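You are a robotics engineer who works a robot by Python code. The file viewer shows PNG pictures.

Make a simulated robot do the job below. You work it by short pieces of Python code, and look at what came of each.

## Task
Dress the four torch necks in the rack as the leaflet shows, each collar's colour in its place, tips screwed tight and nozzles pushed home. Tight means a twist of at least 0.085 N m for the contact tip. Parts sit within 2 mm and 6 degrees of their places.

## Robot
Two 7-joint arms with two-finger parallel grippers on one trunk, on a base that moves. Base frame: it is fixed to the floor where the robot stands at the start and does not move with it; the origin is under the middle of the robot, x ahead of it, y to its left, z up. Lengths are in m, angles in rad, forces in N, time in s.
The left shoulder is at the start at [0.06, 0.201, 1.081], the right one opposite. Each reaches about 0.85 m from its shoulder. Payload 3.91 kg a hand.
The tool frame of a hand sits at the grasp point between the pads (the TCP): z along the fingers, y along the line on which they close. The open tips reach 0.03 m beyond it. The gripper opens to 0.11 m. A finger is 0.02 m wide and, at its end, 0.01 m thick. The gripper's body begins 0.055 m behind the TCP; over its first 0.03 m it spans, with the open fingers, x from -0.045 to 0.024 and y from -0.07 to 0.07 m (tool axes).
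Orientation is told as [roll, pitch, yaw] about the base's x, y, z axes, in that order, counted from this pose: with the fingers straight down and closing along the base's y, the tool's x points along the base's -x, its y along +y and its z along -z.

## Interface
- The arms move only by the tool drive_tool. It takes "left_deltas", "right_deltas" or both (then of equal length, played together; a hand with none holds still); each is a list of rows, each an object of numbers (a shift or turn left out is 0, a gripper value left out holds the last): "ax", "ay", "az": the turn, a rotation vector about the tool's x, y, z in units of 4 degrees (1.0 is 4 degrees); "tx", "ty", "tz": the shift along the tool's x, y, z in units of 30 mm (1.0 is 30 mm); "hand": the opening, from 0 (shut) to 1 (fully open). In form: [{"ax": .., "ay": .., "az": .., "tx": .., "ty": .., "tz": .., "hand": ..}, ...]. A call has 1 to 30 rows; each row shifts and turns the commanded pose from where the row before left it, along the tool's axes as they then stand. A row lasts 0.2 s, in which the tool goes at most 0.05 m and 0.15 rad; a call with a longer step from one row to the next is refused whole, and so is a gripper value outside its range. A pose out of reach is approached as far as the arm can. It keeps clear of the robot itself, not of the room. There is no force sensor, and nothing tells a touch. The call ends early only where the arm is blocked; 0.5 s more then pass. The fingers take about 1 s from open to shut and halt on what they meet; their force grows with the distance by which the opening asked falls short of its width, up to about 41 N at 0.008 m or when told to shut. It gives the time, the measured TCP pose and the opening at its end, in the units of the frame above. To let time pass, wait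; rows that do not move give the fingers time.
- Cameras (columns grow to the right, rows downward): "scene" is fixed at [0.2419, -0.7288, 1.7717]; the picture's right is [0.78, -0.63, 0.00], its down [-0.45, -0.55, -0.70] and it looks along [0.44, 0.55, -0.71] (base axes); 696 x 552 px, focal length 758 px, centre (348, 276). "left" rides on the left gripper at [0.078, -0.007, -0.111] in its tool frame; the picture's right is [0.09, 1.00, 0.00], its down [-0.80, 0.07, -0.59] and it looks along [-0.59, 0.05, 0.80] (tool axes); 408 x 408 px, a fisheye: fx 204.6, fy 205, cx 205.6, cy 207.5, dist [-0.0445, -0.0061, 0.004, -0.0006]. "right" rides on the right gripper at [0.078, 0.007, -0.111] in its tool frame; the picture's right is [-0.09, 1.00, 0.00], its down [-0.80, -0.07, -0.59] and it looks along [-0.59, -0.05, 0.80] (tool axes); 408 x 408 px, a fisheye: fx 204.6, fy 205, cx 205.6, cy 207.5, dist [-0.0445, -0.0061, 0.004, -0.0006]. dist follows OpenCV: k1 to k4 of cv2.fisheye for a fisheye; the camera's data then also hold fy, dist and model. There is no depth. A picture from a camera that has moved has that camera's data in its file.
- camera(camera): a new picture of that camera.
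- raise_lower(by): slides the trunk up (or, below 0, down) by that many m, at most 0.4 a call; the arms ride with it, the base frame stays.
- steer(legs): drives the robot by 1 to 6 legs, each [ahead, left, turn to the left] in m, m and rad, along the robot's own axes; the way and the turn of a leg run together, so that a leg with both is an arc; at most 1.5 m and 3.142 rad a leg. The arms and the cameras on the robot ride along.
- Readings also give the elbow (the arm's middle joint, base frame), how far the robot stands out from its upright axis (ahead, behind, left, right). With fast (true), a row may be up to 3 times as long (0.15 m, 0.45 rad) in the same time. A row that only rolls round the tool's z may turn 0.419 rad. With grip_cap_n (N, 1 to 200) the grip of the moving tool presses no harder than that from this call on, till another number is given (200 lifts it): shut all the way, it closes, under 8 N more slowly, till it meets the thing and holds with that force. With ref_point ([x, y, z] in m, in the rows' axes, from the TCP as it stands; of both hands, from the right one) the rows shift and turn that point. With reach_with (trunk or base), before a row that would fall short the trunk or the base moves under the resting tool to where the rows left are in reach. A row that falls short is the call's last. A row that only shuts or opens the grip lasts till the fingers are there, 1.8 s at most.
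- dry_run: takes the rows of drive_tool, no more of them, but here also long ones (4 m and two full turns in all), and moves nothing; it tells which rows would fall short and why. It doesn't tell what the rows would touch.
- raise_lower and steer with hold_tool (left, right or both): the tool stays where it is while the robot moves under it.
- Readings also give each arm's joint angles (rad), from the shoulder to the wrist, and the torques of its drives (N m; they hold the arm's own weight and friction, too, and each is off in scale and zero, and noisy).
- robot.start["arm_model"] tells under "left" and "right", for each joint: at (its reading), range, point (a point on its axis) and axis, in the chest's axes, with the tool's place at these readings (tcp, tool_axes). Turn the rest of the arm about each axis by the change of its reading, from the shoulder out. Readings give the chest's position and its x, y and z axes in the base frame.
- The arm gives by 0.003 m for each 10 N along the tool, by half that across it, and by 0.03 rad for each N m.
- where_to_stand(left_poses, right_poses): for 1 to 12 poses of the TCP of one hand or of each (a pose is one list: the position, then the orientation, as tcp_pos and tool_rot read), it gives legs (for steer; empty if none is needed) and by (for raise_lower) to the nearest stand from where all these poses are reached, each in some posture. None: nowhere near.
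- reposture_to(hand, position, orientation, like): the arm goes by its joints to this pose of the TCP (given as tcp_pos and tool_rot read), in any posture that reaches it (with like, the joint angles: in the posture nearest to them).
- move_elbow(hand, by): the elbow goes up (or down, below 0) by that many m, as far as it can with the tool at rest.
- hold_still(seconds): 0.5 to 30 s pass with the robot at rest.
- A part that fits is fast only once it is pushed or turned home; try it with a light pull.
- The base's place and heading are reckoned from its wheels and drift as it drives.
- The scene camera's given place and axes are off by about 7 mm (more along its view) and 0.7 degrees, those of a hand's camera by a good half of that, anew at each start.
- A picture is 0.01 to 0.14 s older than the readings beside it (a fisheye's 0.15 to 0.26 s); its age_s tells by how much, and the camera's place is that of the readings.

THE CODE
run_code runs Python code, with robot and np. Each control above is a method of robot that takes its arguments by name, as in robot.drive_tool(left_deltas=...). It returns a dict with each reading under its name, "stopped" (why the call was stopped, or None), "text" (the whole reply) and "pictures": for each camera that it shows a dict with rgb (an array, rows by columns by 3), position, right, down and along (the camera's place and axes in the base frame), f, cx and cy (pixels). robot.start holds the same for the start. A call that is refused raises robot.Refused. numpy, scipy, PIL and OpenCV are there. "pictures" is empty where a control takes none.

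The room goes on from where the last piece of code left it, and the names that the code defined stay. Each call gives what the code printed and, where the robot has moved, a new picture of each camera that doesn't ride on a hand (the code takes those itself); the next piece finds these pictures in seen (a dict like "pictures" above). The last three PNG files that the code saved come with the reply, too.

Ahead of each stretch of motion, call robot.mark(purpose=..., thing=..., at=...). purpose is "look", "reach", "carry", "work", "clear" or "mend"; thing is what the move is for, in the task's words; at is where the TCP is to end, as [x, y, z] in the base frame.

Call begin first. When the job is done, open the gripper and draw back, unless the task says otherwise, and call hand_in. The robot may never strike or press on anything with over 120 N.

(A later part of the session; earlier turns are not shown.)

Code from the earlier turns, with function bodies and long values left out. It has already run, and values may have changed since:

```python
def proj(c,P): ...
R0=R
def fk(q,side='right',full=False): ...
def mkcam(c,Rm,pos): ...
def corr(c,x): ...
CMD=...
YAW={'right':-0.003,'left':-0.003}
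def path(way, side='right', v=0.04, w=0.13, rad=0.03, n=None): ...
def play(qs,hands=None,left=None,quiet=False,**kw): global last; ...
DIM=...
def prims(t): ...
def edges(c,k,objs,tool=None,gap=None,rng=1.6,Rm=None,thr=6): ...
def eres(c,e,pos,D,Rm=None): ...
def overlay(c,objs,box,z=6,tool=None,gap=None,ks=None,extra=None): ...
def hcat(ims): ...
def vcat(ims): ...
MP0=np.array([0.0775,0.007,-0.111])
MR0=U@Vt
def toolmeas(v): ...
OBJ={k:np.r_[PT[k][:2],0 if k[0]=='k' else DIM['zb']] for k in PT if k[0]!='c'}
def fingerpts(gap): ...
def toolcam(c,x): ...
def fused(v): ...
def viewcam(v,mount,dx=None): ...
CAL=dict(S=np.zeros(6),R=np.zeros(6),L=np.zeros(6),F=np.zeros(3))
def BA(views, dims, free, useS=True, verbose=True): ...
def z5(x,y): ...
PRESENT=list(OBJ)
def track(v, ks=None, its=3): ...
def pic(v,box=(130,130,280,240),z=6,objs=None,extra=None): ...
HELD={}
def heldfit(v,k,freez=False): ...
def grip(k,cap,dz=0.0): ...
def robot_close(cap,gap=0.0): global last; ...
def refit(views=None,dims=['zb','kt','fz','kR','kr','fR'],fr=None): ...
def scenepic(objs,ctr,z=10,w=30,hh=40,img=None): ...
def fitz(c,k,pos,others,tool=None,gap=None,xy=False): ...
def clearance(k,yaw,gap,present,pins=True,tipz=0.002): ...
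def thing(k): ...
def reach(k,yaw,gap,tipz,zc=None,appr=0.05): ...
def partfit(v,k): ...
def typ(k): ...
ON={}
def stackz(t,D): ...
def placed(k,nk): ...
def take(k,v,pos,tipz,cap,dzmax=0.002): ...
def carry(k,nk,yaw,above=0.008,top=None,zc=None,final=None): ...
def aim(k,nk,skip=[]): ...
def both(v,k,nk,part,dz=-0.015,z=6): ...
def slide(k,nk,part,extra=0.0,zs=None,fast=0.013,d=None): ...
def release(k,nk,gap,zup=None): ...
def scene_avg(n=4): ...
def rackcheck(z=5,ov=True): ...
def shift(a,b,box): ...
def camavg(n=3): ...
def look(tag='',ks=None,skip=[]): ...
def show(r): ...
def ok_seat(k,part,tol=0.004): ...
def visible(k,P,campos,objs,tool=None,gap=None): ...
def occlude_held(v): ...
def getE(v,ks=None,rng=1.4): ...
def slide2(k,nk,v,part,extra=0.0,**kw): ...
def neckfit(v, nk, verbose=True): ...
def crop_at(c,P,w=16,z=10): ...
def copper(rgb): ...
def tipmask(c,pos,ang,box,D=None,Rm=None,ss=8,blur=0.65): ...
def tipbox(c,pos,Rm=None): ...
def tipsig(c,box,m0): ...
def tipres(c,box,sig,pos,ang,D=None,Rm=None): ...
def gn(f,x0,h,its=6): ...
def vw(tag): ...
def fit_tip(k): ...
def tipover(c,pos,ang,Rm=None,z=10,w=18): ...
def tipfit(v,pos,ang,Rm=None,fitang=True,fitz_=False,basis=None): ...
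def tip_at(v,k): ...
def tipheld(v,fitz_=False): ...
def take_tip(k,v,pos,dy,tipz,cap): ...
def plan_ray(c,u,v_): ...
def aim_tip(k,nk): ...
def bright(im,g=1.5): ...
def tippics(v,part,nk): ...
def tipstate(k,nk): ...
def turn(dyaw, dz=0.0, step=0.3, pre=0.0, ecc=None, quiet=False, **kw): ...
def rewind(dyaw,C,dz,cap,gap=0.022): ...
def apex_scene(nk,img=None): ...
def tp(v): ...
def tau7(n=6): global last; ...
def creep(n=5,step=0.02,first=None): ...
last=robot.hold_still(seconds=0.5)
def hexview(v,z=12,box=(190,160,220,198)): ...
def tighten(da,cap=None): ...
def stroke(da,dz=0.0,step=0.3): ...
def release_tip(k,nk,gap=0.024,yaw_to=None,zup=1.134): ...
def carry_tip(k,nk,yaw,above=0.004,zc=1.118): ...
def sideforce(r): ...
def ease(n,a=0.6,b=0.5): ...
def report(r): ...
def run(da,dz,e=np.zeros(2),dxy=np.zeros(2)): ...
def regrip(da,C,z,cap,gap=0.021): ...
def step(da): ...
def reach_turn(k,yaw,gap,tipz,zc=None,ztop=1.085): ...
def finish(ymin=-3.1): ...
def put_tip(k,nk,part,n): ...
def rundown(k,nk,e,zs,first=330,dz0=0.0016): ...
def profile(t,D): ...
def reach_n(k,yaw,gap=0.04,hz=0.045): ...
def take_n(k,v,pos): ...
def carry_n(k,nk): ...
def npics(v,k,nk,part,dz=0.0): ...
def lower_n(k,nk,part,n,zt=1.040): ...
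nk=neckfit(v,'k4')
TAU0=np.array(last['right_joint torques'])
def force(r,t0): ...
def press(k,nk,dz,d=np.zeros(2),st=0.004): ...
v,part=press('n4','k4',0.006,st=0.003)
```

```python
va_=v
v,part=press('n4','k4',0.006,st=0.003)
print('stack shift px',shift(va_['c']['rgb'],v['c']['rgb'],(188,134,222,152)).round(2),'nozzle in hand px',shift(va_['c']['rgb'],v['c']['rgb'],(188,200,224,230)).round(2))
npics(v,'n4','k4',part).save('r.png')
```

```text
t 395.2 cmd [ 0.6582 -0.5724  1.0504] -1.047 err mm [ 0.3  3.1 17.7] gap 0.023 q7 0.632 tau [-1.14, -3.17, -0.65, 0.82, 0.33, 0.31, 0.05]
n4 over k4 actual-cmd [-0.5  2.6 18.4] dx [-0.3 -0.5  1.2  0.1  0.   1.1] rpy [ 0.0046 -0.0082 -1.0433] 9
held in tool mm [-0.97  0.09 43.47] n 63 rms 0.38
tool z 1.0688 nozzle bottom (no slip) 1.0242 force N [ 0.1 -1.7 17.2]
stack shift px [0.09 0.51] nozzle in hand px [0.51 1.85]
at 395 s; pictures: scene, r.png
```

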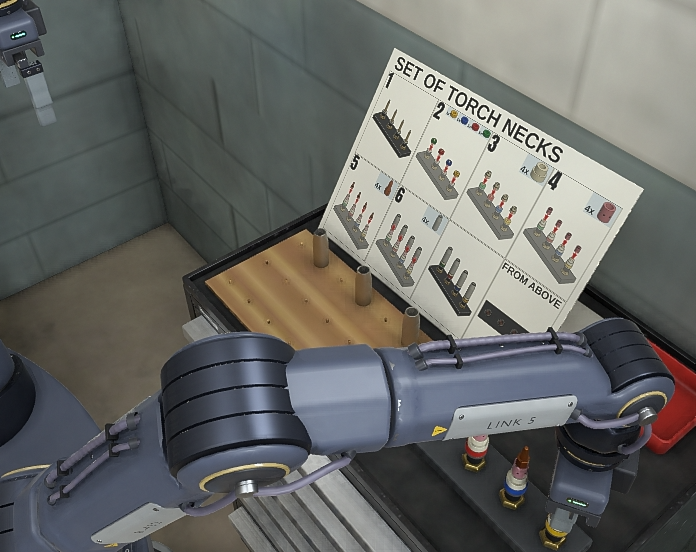

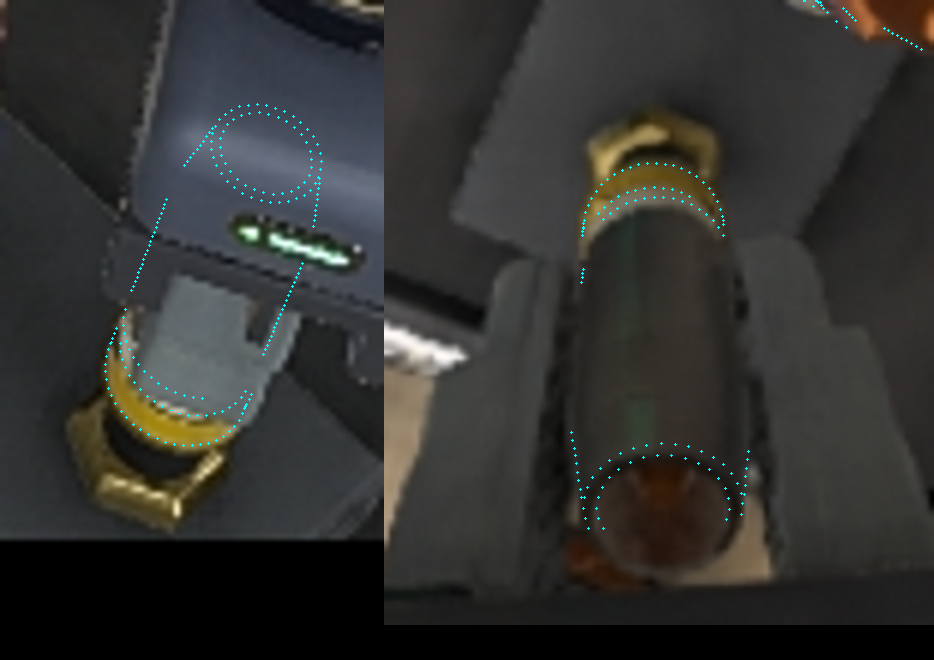

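```python
tc=corr(mkcam(R0,MR0,MP0),CAL['R'])
ims=[]
for tag,h in [('w3 over k3',[-0.00066,0.00012,0.03183]),('w2 over k2',[0.00016,0.00026,0.03235]),('w1 over k1',[0.00045,0.00021,0.03305]),('w4 over k4',[-0.00101,0.00012,0.03269])]:
    q=vw(tag); c_=dict(tc); c_['rgb']=q['c']['rgb']; h=np.array(h)
    ex=np.array([h+[0.0113,0.0,-z] for z in (0,0.006,0.008,0.010)]+[h+[0.0092,0.003,-z] for z in (0.006,0.008,0.010,0.0179)])
    ims.append(overlay(c_,{},(186,155,224,195),10,extra=ex))
    u_=proj(c_,h+[0.0113,0,0])[0]; col=q['c']['rgb'][int(u_[1])-3:int(u_[1])+18,int(u_[0])-2:int(u_[0])+3].mean((1,2))
    print(tag,proj(c_,ex)[:,1].round(1),int(u_[1])-3,col.round().astype(int).tolist())
hcat(ims).save('r.png')
```

```text
w3 over k3 [161.7 165.  166.2 167.4 167.3 168.5 169.8 174.9] 158 [53, 50, 50, 98, 159, 190, 185, 184, 184, 178, 153, 146, 152, 163, 163, 163, 167, 173, 170, 161, 155]
w2 over k2 [160.4 163.7 164.8 166.  166.  167.2 168.4 173.5] 157 [54, 69, 123, 162, 189, 204, 204, 206, 199, 176, 142, 147, 173, 189, 189, 190, 197, 188, 164, 156, 156]
w1 over k1 [159.7 162.9 164.1 165.2 165.2 166.4 167.6 172.6] 156 [44, 44, 44, 62, 141, 175, 174, 172, 173, 147, 122, 124, 160, 171, 172, 174, 180, 156, 135, 127, 130]
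w4 over k4 [161.7 165.  166.1 167.3 167.3 168.5 169.7 174.8] 158 [64, 64, 74, 113, 155, 168, 168, 171, 165, 147, 141, 155, 172, 184, 185, 186, 185, 179, 142, 133, 134]
at 395 s; pictures: r.png
```

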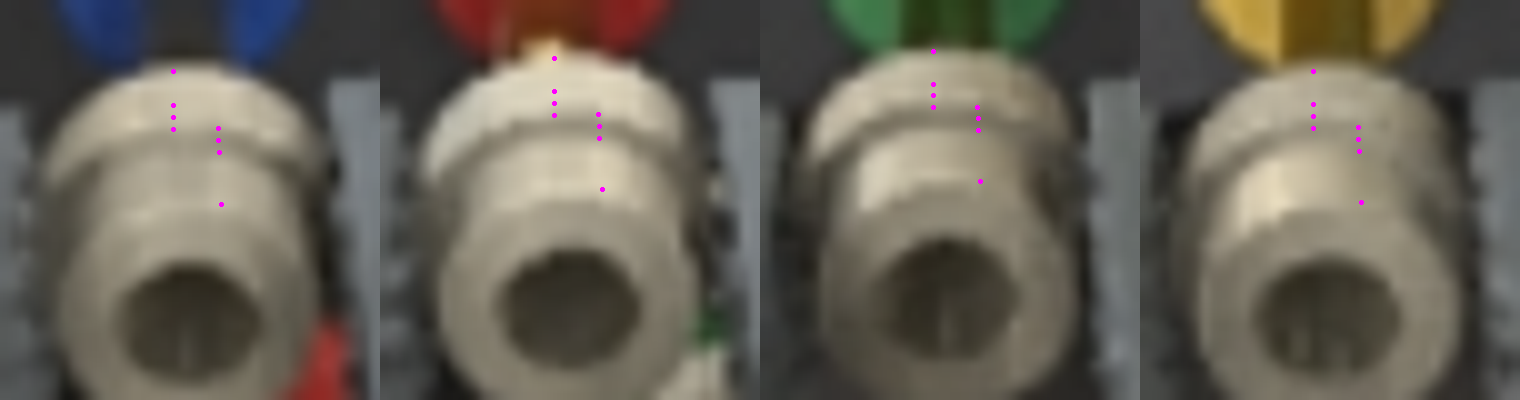

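```python
DIM['wh']=0.010
vb_=v
v,part=press('n4','k4',-0.013,st=0.0065)
print('stack shift px',shift(vb_['c']['rgb'],v['c']['rgb'],(188,134,222,152)).round(2),'nozzle in hand px',shift(vb_['c']['rgb'],v['c']['rgb'],(188,202,224,232)).round(2))
hcat([bright(overlay(q['c'],{},(180,130,232,235),6),1.4) for q in (va_,vb_,v)]).save('r.png')
```

```text
t 395.9 cmd [ 0.6582 -0.5724  1.0634] -1.047 err mm [0.5 3.  4.7] gap 0.0228 q7 0.632 tau [-4.34, -16.3, 0.79, -6.2, 0.17, 0.56, -0.08]
n4 over k4 actual-cmd [-0.4  2.4  4.9] dx [ 0.2  0.   0.1 -0.  -0.3  1.5] rpy [ 9.0000e-04 -2.5000e-03 -1.0434e+00] 9
held in tool mm [ 0.95  0.4  41.56] n 56 rms 0.51
tool z 1.0683 nozzle bottom (no slip) 1.0237 force N [ 1.6 -1.5 -8.2]
stack shift px [-0.26  0.77] nozzle in hand px [0.25 0.89]
at 396 s; pictures: scene, r.png
```

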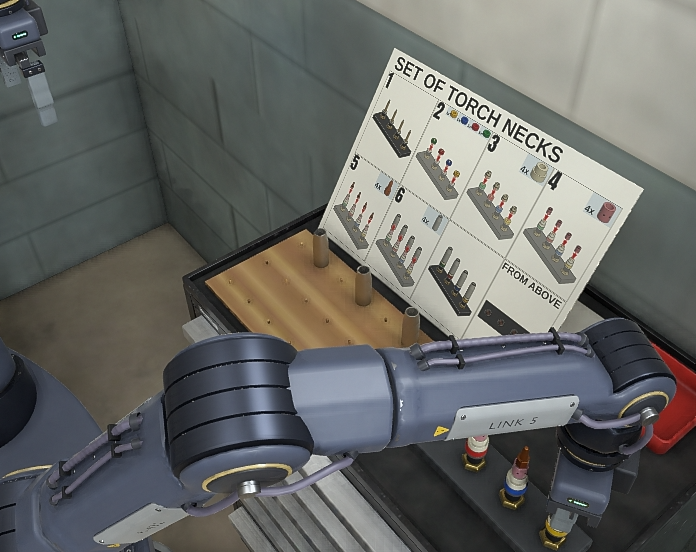

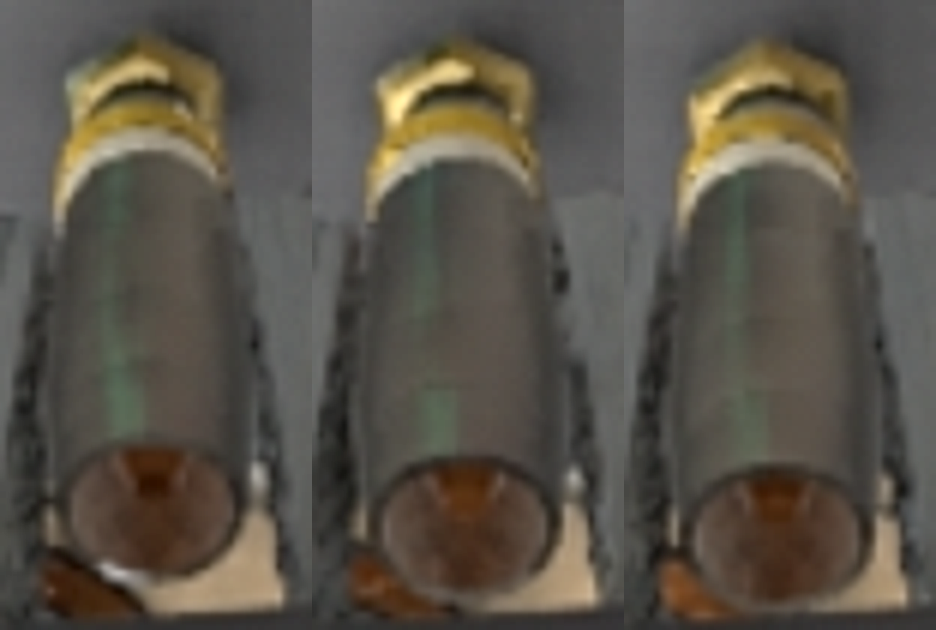

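```python
vc_=v
v,part=press('n4','k4',-0.0025,st=0.0065)
print('stack shift px',shift(vc_['c']['rgb'],v['c']['rgb'],(188,134,222,152)).round(2),'nozzle in hand px',shift(vc_['c']['rgb'],v['c']['rgb'],(188,202,224,232)).round(2))
hcat([bright(overlay(q['c'],{},(180,130,232,235),6),1.4) for q in (vc_,v)]).save('r.png')
```

```text
t 396.4 cmd [ 0.6582 -0.5724  1.0659] -1.047 err mm [0.5 2.9 2.2] gap 0.0228 q7 0.63 tau [-4.29, -19.12, 0.76, -7.01, -0.03, 0.74, -0.03]
n4 over k4 actual-cmd [-0.4  2.2  2.6] dx [-0.2 -0.4 -0.   0.3 -0.3  1.6] rpy [ 9.0000e-04  2.2000e-03 -1.0422e+00] 9
held in tool mm [-0.26  0.44 43.06] n 55 rms 0.55
tool z 1.0685 nozzle bottom (no slip) 1.0238 force N [  2.6  -1.  -12.3]
stack shift px [0.45 0.38] nozzle in hand px [0.06 0.04]
at 396 s; pictures: scene, r.png
```

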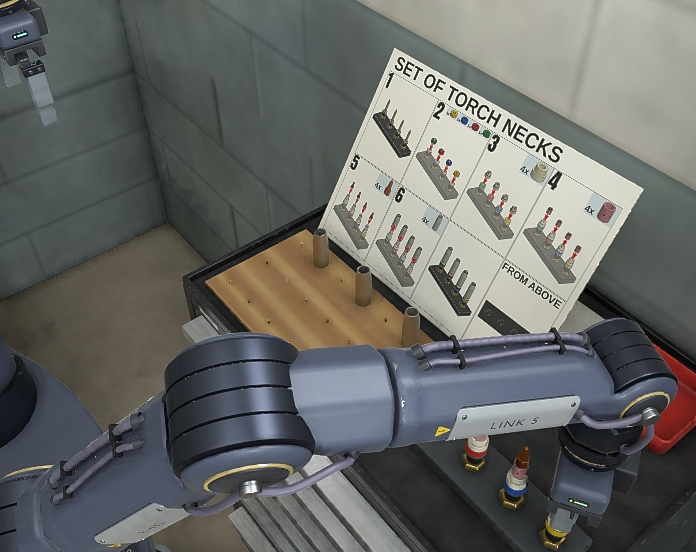

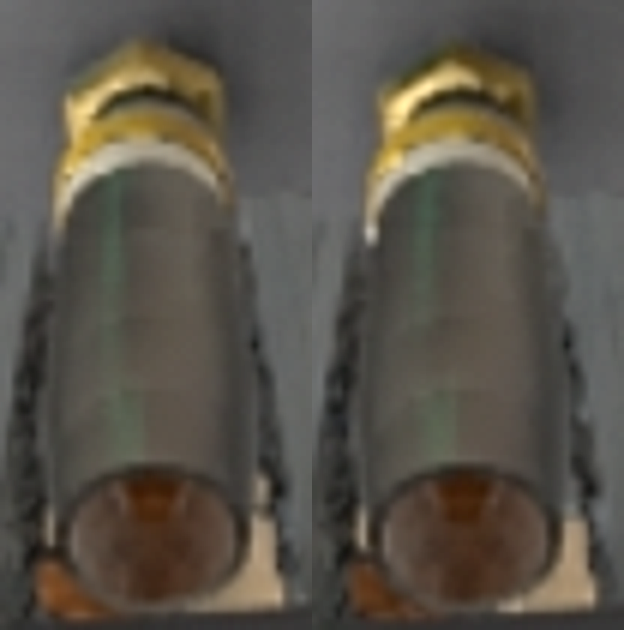

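```python
def release_n(k,nk,zup=1.132):
    P0=CMD['right'][0].copy(); y=YAW['right']
    robot.mark(purpose='clear',thing=thing(k),at=[round(OBJ[nk][0],4),round(OBJ[nk][1],4),zup+0.005])
    qs=[np.r_[P0,y]]+path([[P0[0],P0[1],zup,y]],v=0.033)
    play(qs,[0.04]*len(qs),quiet=True); placed(k,nk); return look('cleared '+nk)
v0=release_n('n4','k4')
OFFG=np.array([-0.0027,0.0036,0.005])
v=reach_n('n3',YAW['right'])
pos,tool=partfit(v,'n3')
def nozcheck(z=4):
    s=scene_avg(5); Sc=corr(s,CAL['S']); o={j:OBJ[j] for j in PRESENT if j[0]=='k' or j in ON}
    print('nozzle over seat mm',{ON[j]:round((fitz(Sc,j,OBJ[j],{i:o[i] for i in o if i!=j})[2]-OBJ[j][2])*1e3,1) for j in ON if typ(j)=='n'})
    return bright(overlay(Sc,o,(415,355,595,552),z,ks=[j for j in o if typ(j)=='n']),1.2)
hcat([pic(v,(140,100,270,240),5),nozcheck(5)]).save('r.png')
```

```text
cleared k4 actual-cmd [-1.3  2.8  3.8] dx [ 0.1 -0.6 -1.3 -0.8  0.1 -1. ] rpy [-3.0000e-04  1.9000e-03 -1.0433e+00] 12
t 401.1 cmd [ 0.7342 -0.264   1.007 ] -1.047 err mm [-2.5  2.9  6.1] gap 0.0397 q7 1.337 tau [-5.56, -15.94, 1.46, -5.25, 0.07, -0.07, 0.03]
at n3 actual-cmd [-2.7  3.5  6.5] dx [ 0.5  0.4  1.2  0.3 -0.4 -0.1] rpy [-8.0000e-04  2.9000e-03 -1.0437e+00] 2
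n3 seen-map mm [-0.6  1.2  0. ] in tool [ 1.3  0.1 46.5]
nozzle over seat mm {'k4': np.float64(-0.5)}
at 401 s; pictures: scene, r.png
```

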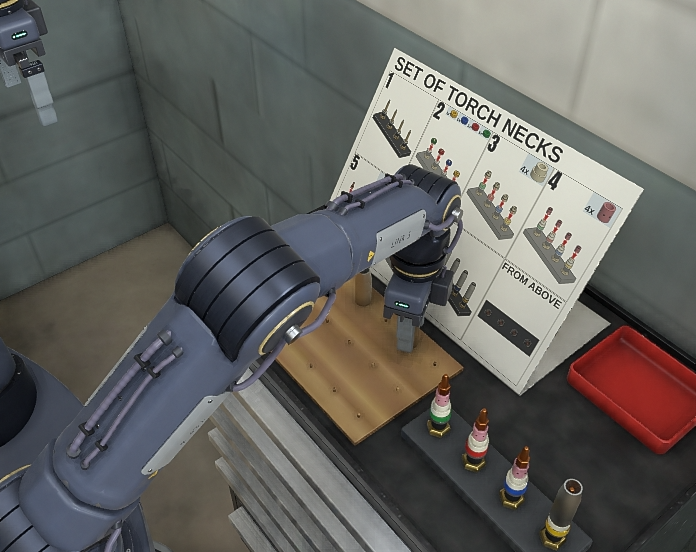

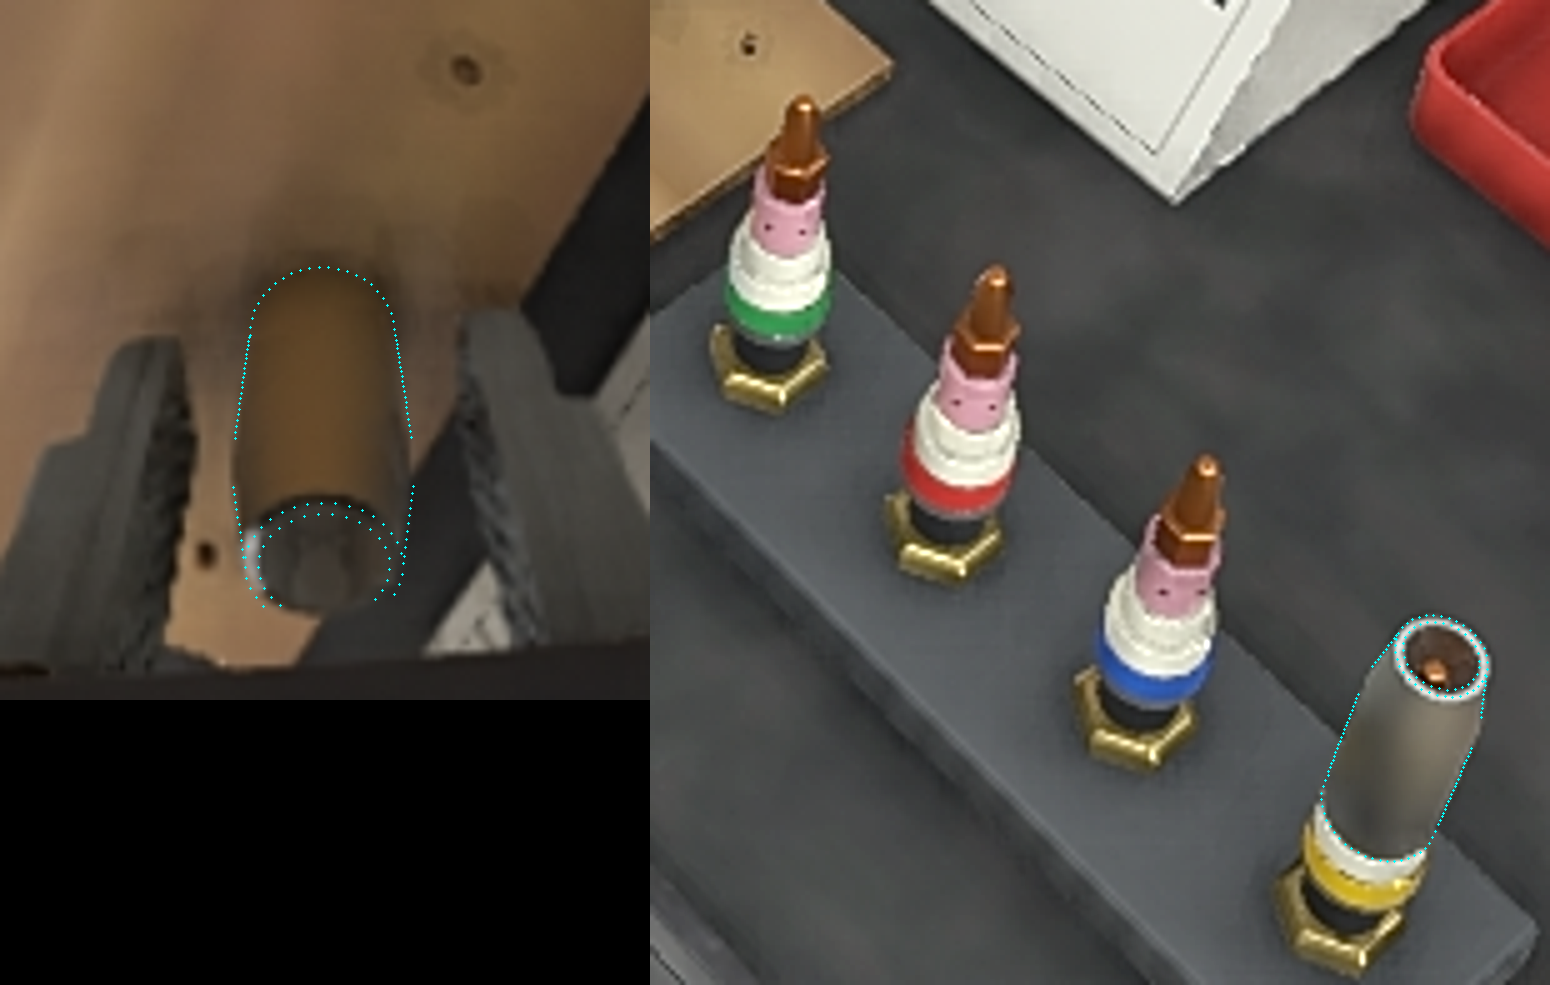

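```python
OFFK=np.array([-0.0008,0.002,0.0058])
v=take_n('n3',v,pos)
v,part,nk=carry_n('n3','k3'); a=pic(v,(150,115,260,240),5,{'n3':part})
assert np.linalg.norm((part-nk)[:2])<0.003
v,part=lower_n('n3','k3',part,nk); nk=neckfit(v,'k3'); TAU0=np.array(last['right_joint torques'])
hcat([a,npics(v,'n3','k3',part)]).save('r.png')
```

```text
t 402.3 cmd [ 0.7335 -0.2627  1.0055] -1.047 err mm [-1.7  3.2  4.8] gap 0.0229 q7 1.339 tau [-5.82, -15.53, 1.39, -6.0, 0.12, 0.06, -0.01]
gripped n3 actual-cmd [-3.1  3.2  5. ] dx [-0.4  0.4  0.2 -0.7  0.2  0.2] rpy [-0.0027  0.0023 -1.0429] 1
[-0.   0.6 43.5]
held in tool mm [-0.9   0.11 43.51] n 67 rms 0.33
t 404.9 cmd [ 0.6591 -0.5116  1.1267] -1.047 err mm [0.6 3.3 5.4] gap 0.0229 q7 0.759 tau [-4.58, -14.5, 1.06, -5.95, 0.09, 0.07, 0.03]
n3 over k3 actual-cmd [-0.6  2.3  5.7] dx [-0.2 -0.5  0.3 -0.2  0.3  0.6] rpy [-0.0018  0.0023 -1.0428] 9
held in tool mm [-0.8   0.21 43.51] n 63 rms 0.38
part z 1.0889 part-neck mm [0.1 0.5]
k3 seen-map mm [-0.21  0.38]
part-neck(seen) [0.32 0.13]
t 406.5 cmd [ 0.6588 -0.5119  1.0778] -1.047 err mm [-0.6  2.7  8.2] gap 0.0229 q7 0.766 tau [-3.93, -10.66, 0.7, -4.05, 0.09, -0.17, 0.07]
n3 over k3 actual-cmd [-1.1  2.3  7.8] dx [-0.  -0.1  0.1  0.6  0.3  0.8] rpy [-0.0012  0.0021 -1.0429] 9
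held in tool mm [-1.2   0.3  43.51] n 70 rms 0.44
part z 1.0421 part-neck mm [-0.28 -0.17]
side [-0.9 -0.1]
k3 seen-map mm [-0.3  -0.06]
at 407 s; pictures: scene, r.png
```

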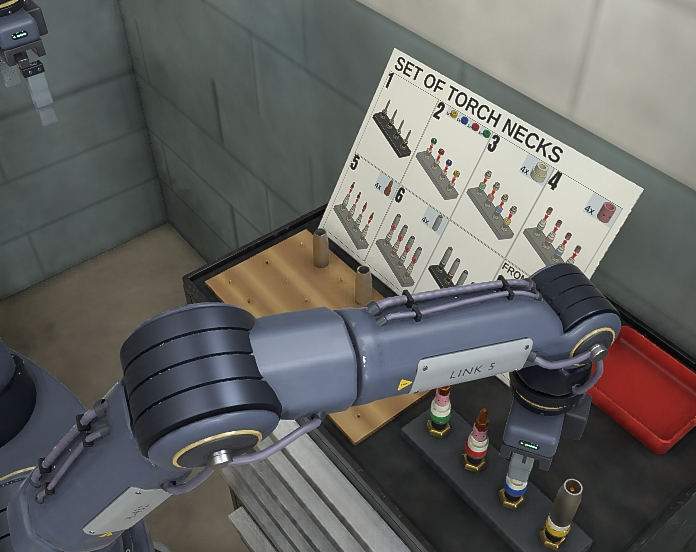

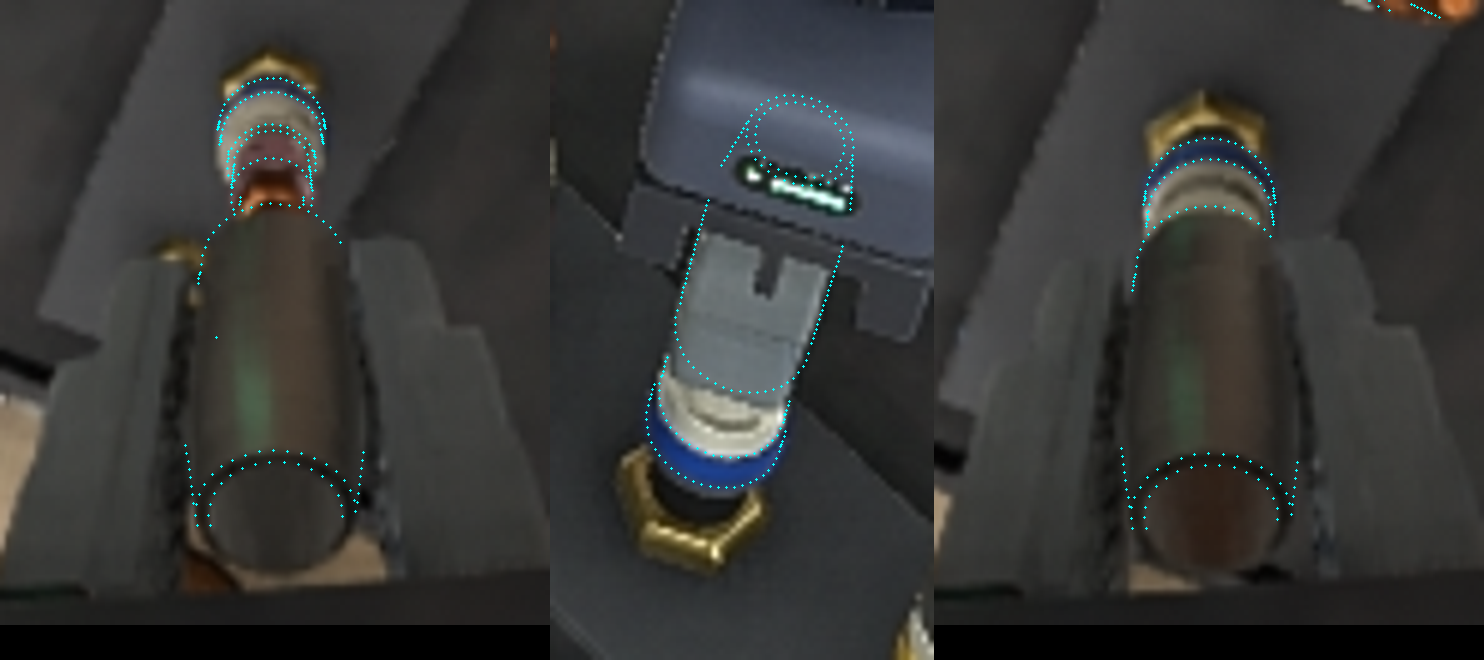

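```python
def home(k,nk,part,v):
    robot.mark(purpose='work',thing='nozzle',at=[round(OBJ[nk][0],4),round(OBJ[nk][1],4),1.071])
    d=0.5*(OBJ[nk]-part)[:2]
    v1,p1=press(k,nk,part[2]-1.0423+0.0255,d=d,st=0.004)
    assert p1[2]<1.0295,'not down'
    z1=viewcam(v1,CAL['R'])[1][0][2]
    v2,p2=press(k,nk,CMD['right'][0][2]-(z1-(v['off'][2]-0.0056)),st=0.006)
    z2=viewcam(v2,CAL['R'])[1][0][2]; print('rise under pull mm',round((z2-z1)*1e3,1))
    return v1,v2
v1,v2=home('n3','k3',part,v)
hcat([bright(overlay(q['c'],{},(180,130,232,235),6),1.4) for q in (v1,v2)]).save('r.png')
```

```text
t 408.3 cmd [ 0.659  -0.5118  1.0525] -1.047 err mm [-1.1  2.8 17.7] gap 0.0229 q7 0.766 tau [-1.26, -2.49, -0.86, 0.19, 0.11, -0.07, 0.04]
n3 over k3 actual-cmd [-0.8  2.6 16.9] dx [ 0.4 -0.2 -0.3 -1.   0.5  0.1] rpy [ 0.0031 -0.006  -1.0436] 8
held in tool mm [-2.06  0.1  44.05] n 68 rms 0.38
tool z 1.0694 nozzle bottom (no slip) 1.0259 force N [ 0.2 -0.1 16.2]
t 409.2 cmd [ 0.659  -0.5118  1.0672] -1.047 err mm [-0.9  2.7  3. ] gap 0.0229 q7 0.766 tau [-4.27, -18.19, 1.12, -7.94, -0.14, 0.27, -0.03]
n3 over k3 actual-cmd [-0.6  1.8  2.1] dx [ 0.1  0.1 -0.2  0.1  0.1  0.2] rpy [-0.0017  0.0045 -1.0433] 8
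held in tool mm [-1.94  0.12 43.64] n 69 rms 0.35
tool z 1.0693 nozzle bottom (no slip) 1.0258 force N [  2.1   0.7 -14.2]
rise under pull mm -0.1
at 409 s; pictures: scene, r.png
```

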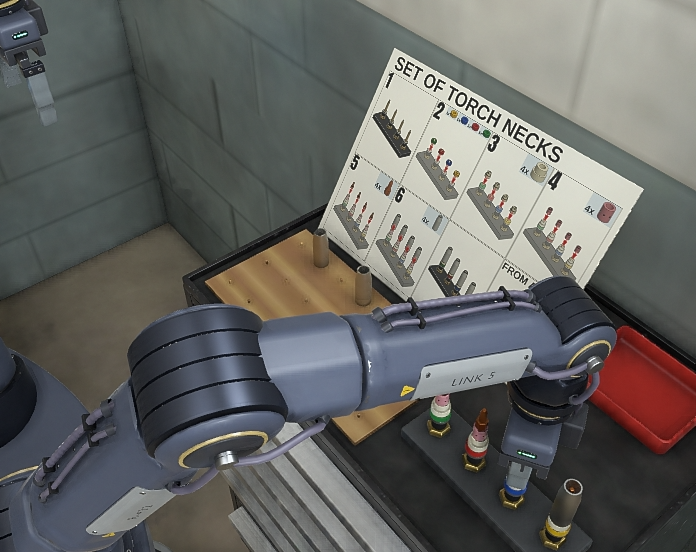

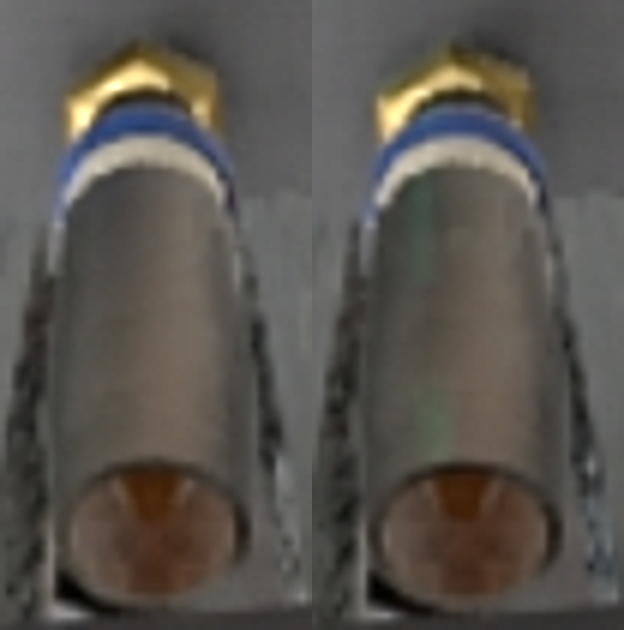

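```python
v0=release_n('n3','k3')
v=reach_n('n2',YAW['right'])
pos,tool=partfit(v,'n2')
hcat([pic(v,(140,100,270,240),4),nozcheck(4)]).save('r.png')
```

```text
cleared k3 actual-cmd [-1.1  2.3  5.6] dx [ 0.   0.  -0.3  0.2 -0.5 -0.3] rpy [-0.0027  0.0051 -1.0429] 12
t 414.0 cmd [ 0.7351 -0.1639  1.007 ] -1.047 err mm [-2.9  3.1  3.7] gap 0.0397 q7 1.524 tau [-5.73, -16.07, 1.36, -5.46, 0.06, -0.04, 0.04]
at n2 actual-cmd [-2.4  3.3  4.6] dx [ 0.6  0.1  0.8  0.2 -0.3  1.5] rpy [-0.0027  0.0048 -1.0417] 2
n2 seen-map mm [-0.4  0.3  0. ] in tool [ 0.7 -0.2 44.6]
nozzle over seat mm {'k4': np.float64(-0.5), 'k3': np.float64(-0.1)}
at 414 s; pictures: scene, r.png
```

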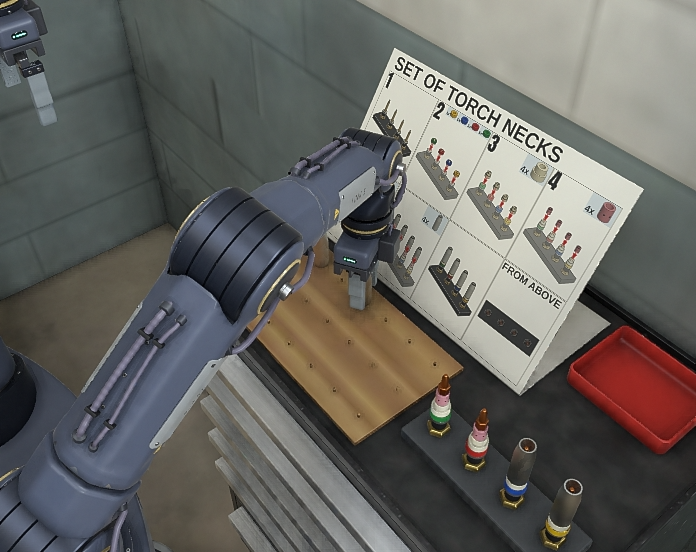

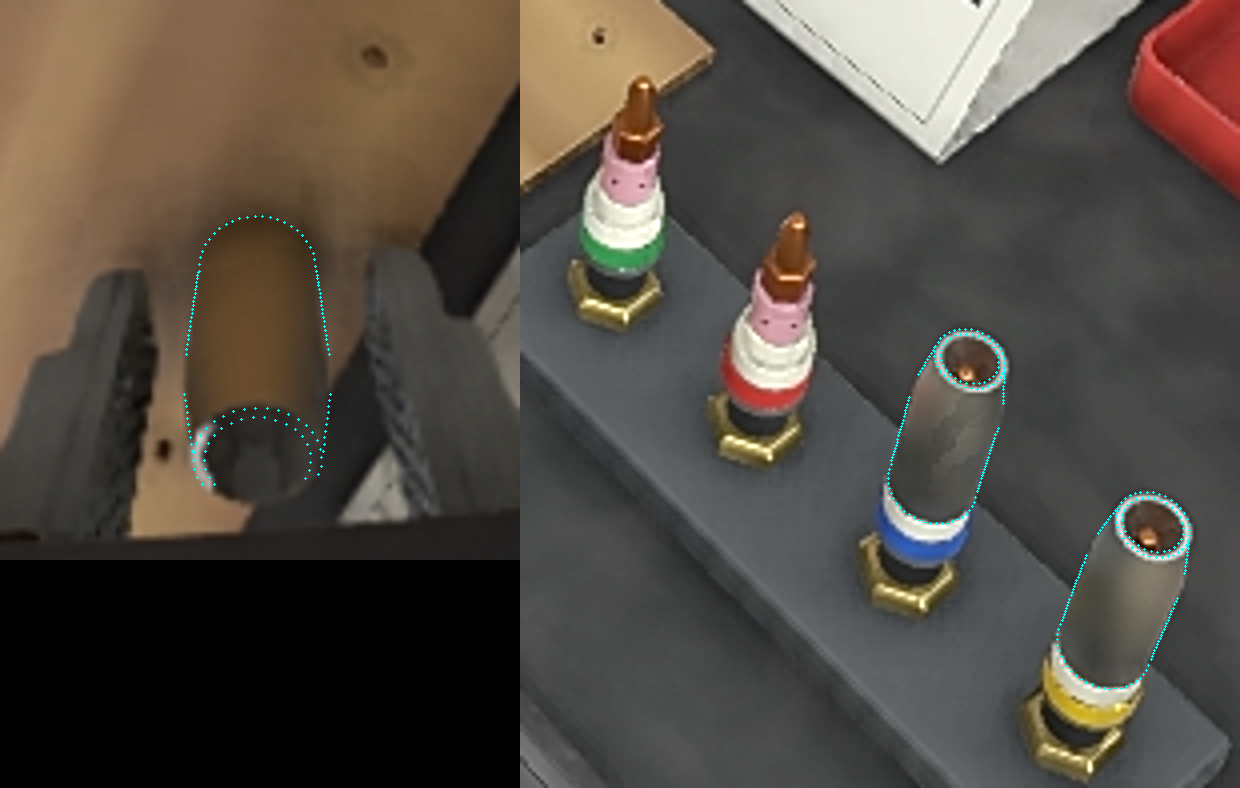

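```python
OFFK=np.array([-0.001,0.0022,0.0056])
v=take_n('n2',v,pos)
v,part,nk=carry_n('n2','k2'); a=pic(v,(150,115,260,240),4,{'n2':part})
assert np.linalg.norm((part-nk)[:2])<0.003
v,part=lower_n('n2','k2',part,nk); nk=neckfit(v,'k2'); TAU0=np.array(last['right_joint torques'])
hcat([a,pic(v,(150,115,260,240),4,{'n2':part})]).save('r.png')
```

```text
t 414.9 cmd [ 0.7344 -0.1632  1.0074] -1.047 err mm [-3.2  2.5  4.2] gap 0.0231 q7 1.529 tau [-5.81, -16.41, 1.6, -5.35, 0.12, -0.05, 0.03]
gripped n2 actual-cmd [-2.7  4.   4.6] dx [ 0.5  0.7  0.2 -0.6  0.1 -0.2] rpy [-3.4000e-03 -8.0000e-04 -1.0445e+00] 1
[-0.7  0.1 45. ]
held in tool mm [-0.89 -0.06 45.01] n 62 rms 0.32
t 417.6 cmd [ 0.6599 -0.4516  1.1284] -1.047 err mm [-0.4  1.7  4.5] gap 0.023 q7 0.909 tau [-4.16, -13.16, 1.05, -5.97, 0.04, -0.03, 0.07]
n2 over k2 actual-cmd [-0.5  1.7  4.4] dx [ 0.7  0.   0.3 -0.   0.   0.4] rpy [-3.400e-03  3.000e-04 -1.043e+00] 6
held in tool mm [-0.8   0.09 45.01] n 76 rms 0.34
part z 1.0878 part-neck mm [ 0.47 -0.42]
k2 seen-map mm [-0.24  0.15]
part-neck(seen) [ 0.7  -0.57]
t 419.4 cmd [ 0.6593 -0.4511  1.0806] -1.047 err mm [-1.7  2.7  7. ] gap 0.023 q7 0.922 tau [-4.11, -10.77, 1.57, -5.21, 0.36, -0.1, -0.02]
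n2 over k2 actual-cmd [-0.9  1.5  6.8] dx [ 0.2 -0.9 -0.2 -0.1 -0.1  0. ] rpy [-0.0045 -0.0012 -1.0445] 6
held in tool mm [-1.61  0.09 45.01] n 64 rms 0.52
part z 1.0423 part-neck mm [-0.16 -0.88]
side [-0.7 -1.4]
k2 seen-map mm [-0.01 -0.08]
at 419 s; pictures: scene, r.png
```

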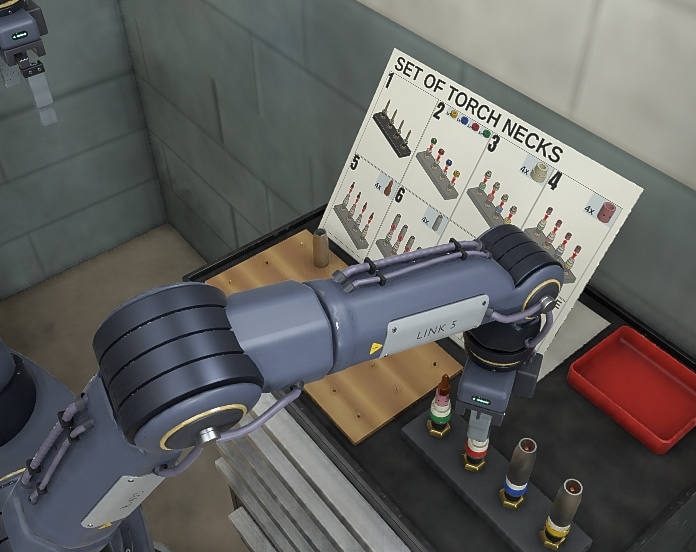

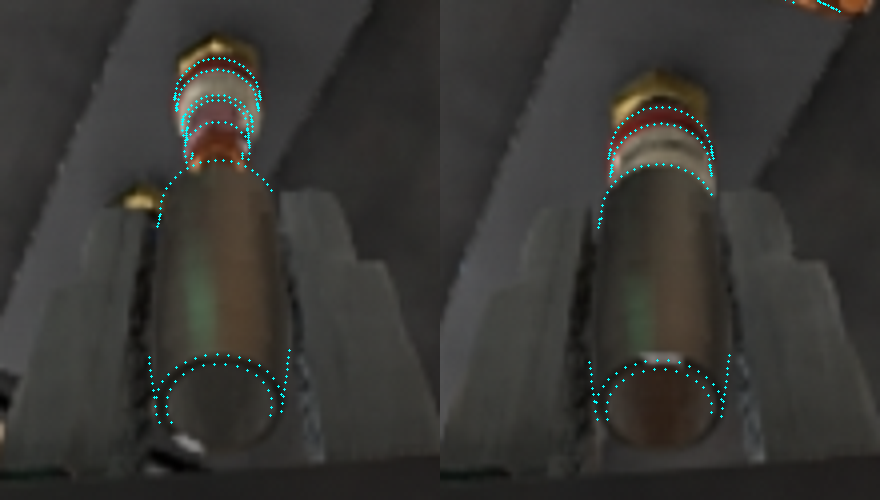

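```python
p_=np.r_[OBJ['k2'][:2],part[2]]
v1,v2=home('n2','k2',p_,v)
hcat([bright(overlay(q['c'],{},(180,130,232,235),5),1.4) for q in (v1,v2)]).save('r.png')
```

```text
t 421.1 cmd [ 0.6593 -0.4511  1.0551] -1.047 err mm [-1.6  2.6 15.4] gap 0.023 q7 0.923 tau [-2.76, -2.13, 0.41, 0.57, 0.74, 0.0, 0.03]
n2 over k2 actual-cmd [-0.9  1.6 15.9] dx [ 0.5 -0.8 -0.  -0.2  0.4 -0.5] rpy [ 0.002  -0.0078 -1.0452] 5
held in tool mm [-2.25  0.09 46.88] n 75 rms 0.38
tool z 1.0709 nozzle bottom (no slip) 1.0259 force N [ 0.1 -1.7 18.5]
t 422.2 cmd [ 0.6593 -0.4511  1.0698] -1.047 err mm [-1.3  2.6  0.7] gap 0.023 q7 0.923 tau [-6.26, -17.35, 2.69, -7.29, 0.51, 0.41, 0.01]
n2 over k2 actual-cmd [-0.7  1.7  1.4] dx [ 0.3 -1.   0.2 -0.4  0.3 -0.3] rpy [-5.5000e-03 -7.0000e-04 -1.0434e+00] 5
held in tool mm [-1.83  0.24 45.78] n 69 rms 0.33
tool z 1.0712 nozzle bottom (no slip) 1.0262 force N [  2.   -0.9 -12.3]
rise under pull mm 0.2
at 422 s; pictures: scene, r.png
```

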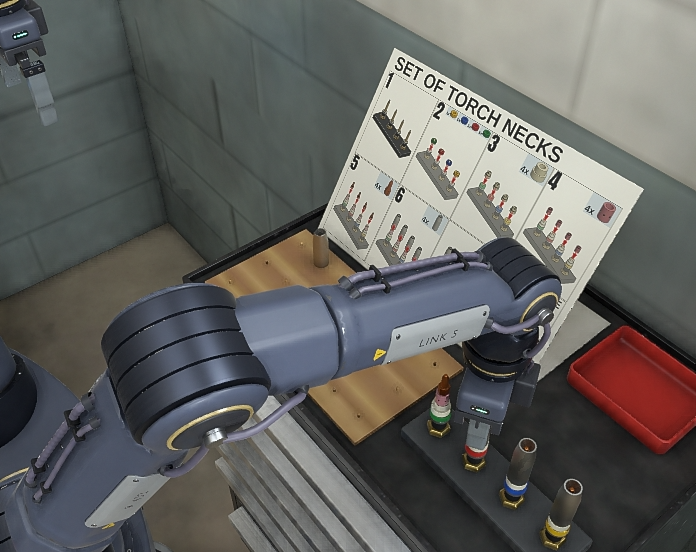

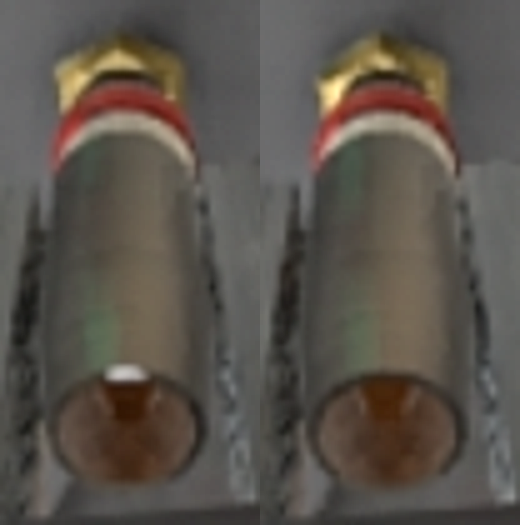

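```python
v0=release_n('n2','k2')
OFFG=np.array([-0.003,0.0038,0.0048])
v=reach_n('n1',YAW['right'])
pos,tool=partfit(v,'n1')
hcat([pic(v,(140,100,270,240),4),nozcheck(4)]).save('r.png')
```

```text
cleared k2 actual-cmd [-1.8  2.3  5.8] dx [-0.5 -0.1 -1.1  0.7 -0.3 -0.2] rpy [-0.0037  0.0011 -1.0445] 9
t 427.5 cmd [ 0.7364 -0.0639  1.0072] -1.047 err mm [-3.4  3.7  6.7] gap 0.0395 q7 1.67 tau [-5.74, -18.2, 1.33, -5.45, 0.13, -0.06, -0.02]
at n1 actual-cmd [-2.5  4.6  6.2] dx [ 0.5  1.  -0.2  0.2  0.  -0. ] rpy [-6.9000e-03 -6.0000e-04 -1.0433e+00] 1
n1 seen-map mm [ 0.  -0.1  0. ] in tool [-0.5 -0.6 46.4]
nozzle over seat mm {'k4': np.float64(-0.6), 'k3': np.float64(-0.1), 'k2': np.float64(-0.7)}
at 428 s; pictures: scene, r.png
```

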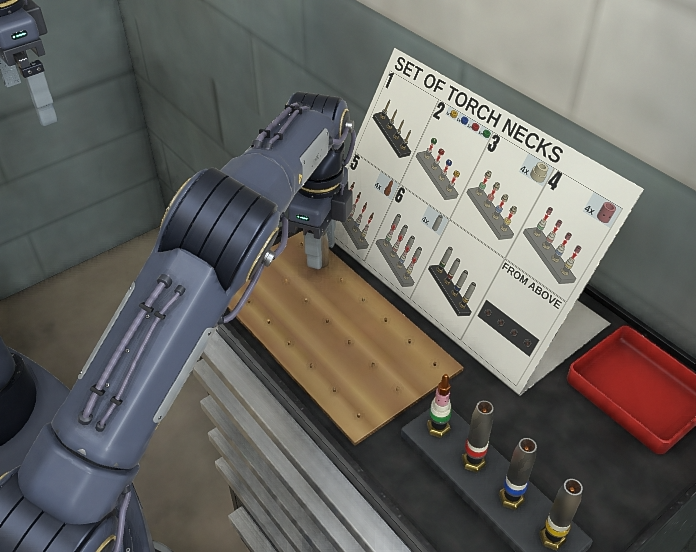

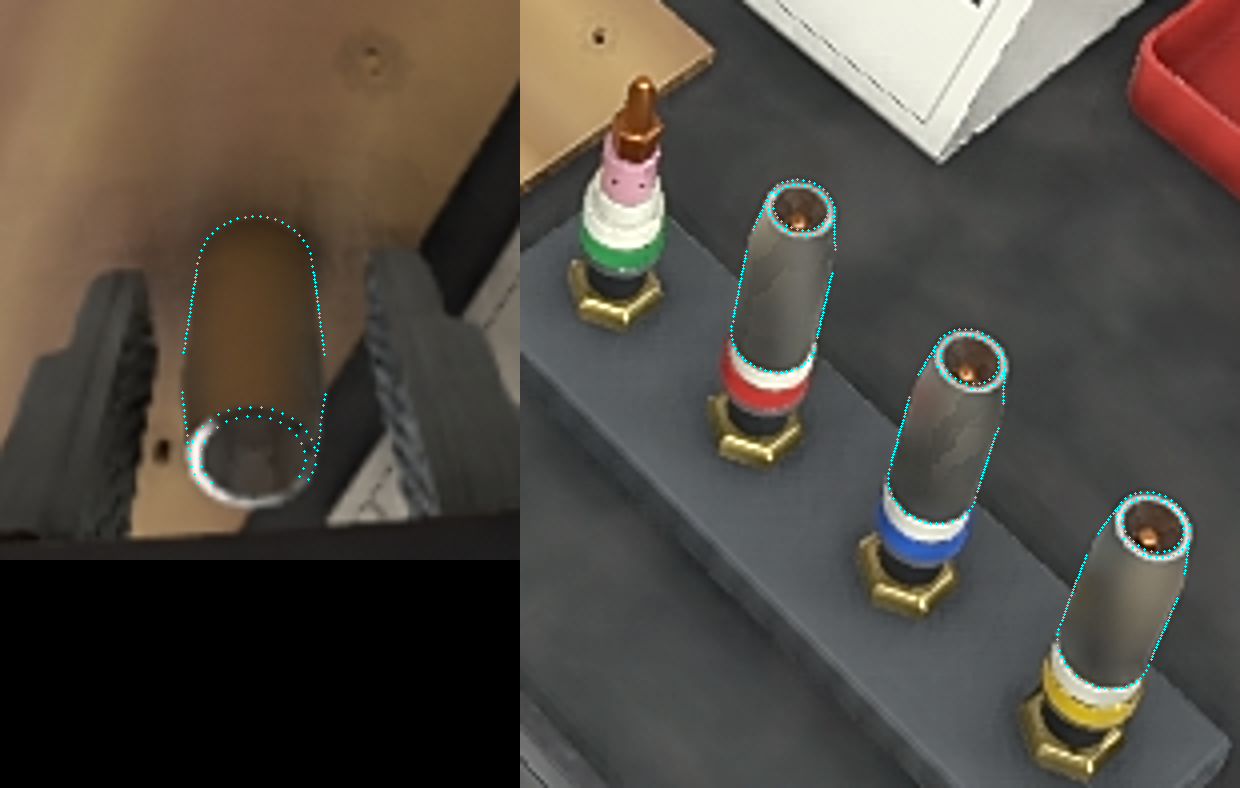

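```python
OFFK=np.array([-0.0008,0.0019,0.005])
v=take_n('n1',v,pos)
v,part,nk=carry_n('n1','k1'); a=pic(v,(150,115,260,240),4,{'n1':part})
assert np.linalg.norm((part-nk)[:2])<0.003
v,part=lower_n('n1','k1',part,nk); nk=neckfit(v,'k1'); TAU0=np.array(last['right_joint torques'])
hcat([a,pic(v,(150,115,260,240),4,{'n1':part})]).save('r.png')
```

```text
t 428.4 cmd [ 0.7359 -0.0648  1.0058] -1.047 err mm [-3.7  2.5  7.3] gap 0.0225 q7 1.67 tau [-6.06, -17.55, 1.28, -5.39, 0.09, -0.02, 0.03]
gripped n1 actual-cmd [-3.2  2.4  7. ] dx [0. 0. 0. 0. 0. 0.] rpy [-3.4000e-03  1.0000e-03 -1.0446e+00] 0
[ 1.6  1.9 45.7]
held in tool mm [ 1.27  1.76 45.73] n 60 rms 0.45
t 432.2 cmd [ 0.6597 -0.394   1.1297] -1.047 err mm [-1.8  2.3  6.4] gap 0.0225 q7 1.058 tau [-4.24, -11.5, 1.61, -6.13, 0.16, 0.12, -0.03]
n1 over k1 actual-cmd [-1.9  2.   5.8] dx [-0.5 -0.2 -0.  -0.2  0.3  0. ] rpy [-3.6000e-03  1.0000e-03 -1.0442e+00] 3
held in tool mm [ 1.06  0.18 45.73] n 79 rms 0.37
part z 1.0898 part-neck mm [-2.58 -0.89]
k1 seen-map mm [0.06 0.07]
part-neck(seen) [-2.64 -0.95]
t 433.8 cmd [ 0.6623 -0.3931  1.0799] -1.047 err mm [-1.9  1.5  8.8] gap 0.0225 q7 1.07 tau [-3.97, -10.03, 1.23, -4.63, 0.28, -0.15, -0.03]
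n1 over k1 actual-cmd [-1.2  1.6  8.1] dx [ 0.5 -0.2  0.2 -0.1 -0.1 -0. ] rpy [-3.7000e-03 -8.0000e-04 -1.0462e+00] 3
held in tool mm [ 0.98  0.23 45.73] n 69 rms 0.35
part z 1.0423 part-neck mm [ 0.85 -0.52]
side [-0.7 -1.2]
k1 seen-map mm [0.02 0.05]
at 434 s; pictures: scene, r.png
```

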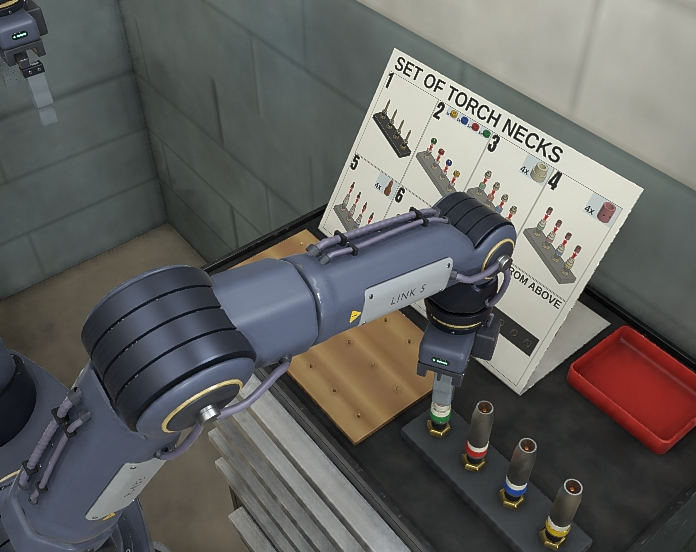

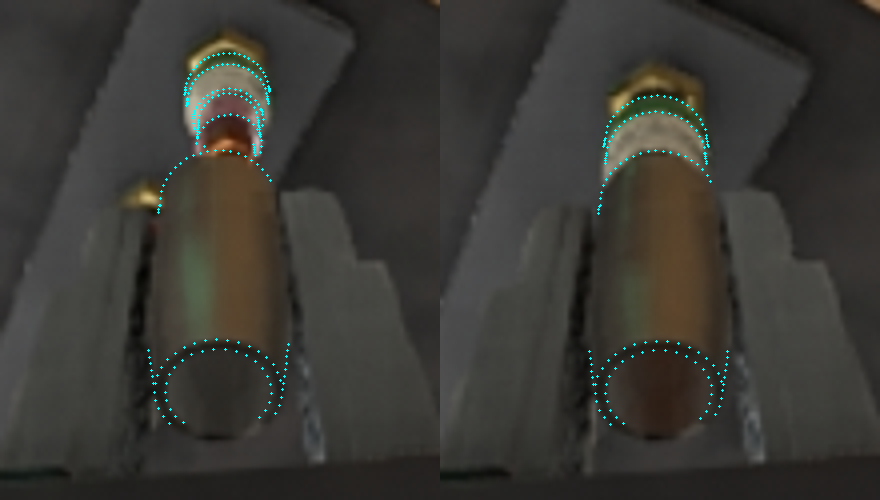

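```python
p_=np.r_[OBJ['k1'][:2]+[0.001,0.0],part[2]]
v1,v2=home('n1','k1',p_,v)
hcat([bright(overlay(q['c'],{},(180,128,232,233),5),1.4) for q in (v1,v2)]).save('r.png')
```

```text
t 435.7 cmd [ 0.6618 -0.3931  1.0545] -1.047 err mm [-1.4  1.8 16.6] gap 0.0225 q7 1.073 tau [-2.59, -1.58, 0.43, 0.65, 0.76, -0.27, 0.07]
n1 over k1 actual-cmd [-1.2  1.5 17.1] dx [-0.2 -0.6  0.2 -0.2  0.1  0. ] rpy [ 0.0022 -0.0059 -1.0451] 2
held in tool mm [ 0.41  0.56 46.93] n 74 rms 0.51
tool z 1.0716 nozzle bottom (no slip) 1.0259 force N [-0.5 -2.1 18.1]
t 436.7 cmd [ 0.6618 -0.3931  1.0691] -1.047 err mm [-1.2  1.8  1.9] gap 0.0225 q7 1.073 tau [-6.28, -15.35, 2.76, -6.88, 0.57, 0.27, 0.03]
n1 over k1 actual-cmd [-1.   1.3  2. ] dx [ 0.3 -0.6  0.4 -0.2 -0.1  0. ] rpy [-5.3000e-03 -8.0000e-04 -1.0451e+00] 2
held in tool mm [ 0.16  0.6  47.43] n 63 rms 0.45
tool z 1.0711 nozzle bottom (no slip) 1.0254 force N [  1.8  -1.3 -11.9]
rise under pull mm -0.4
at 437 s; pictures: scene, r.png
```

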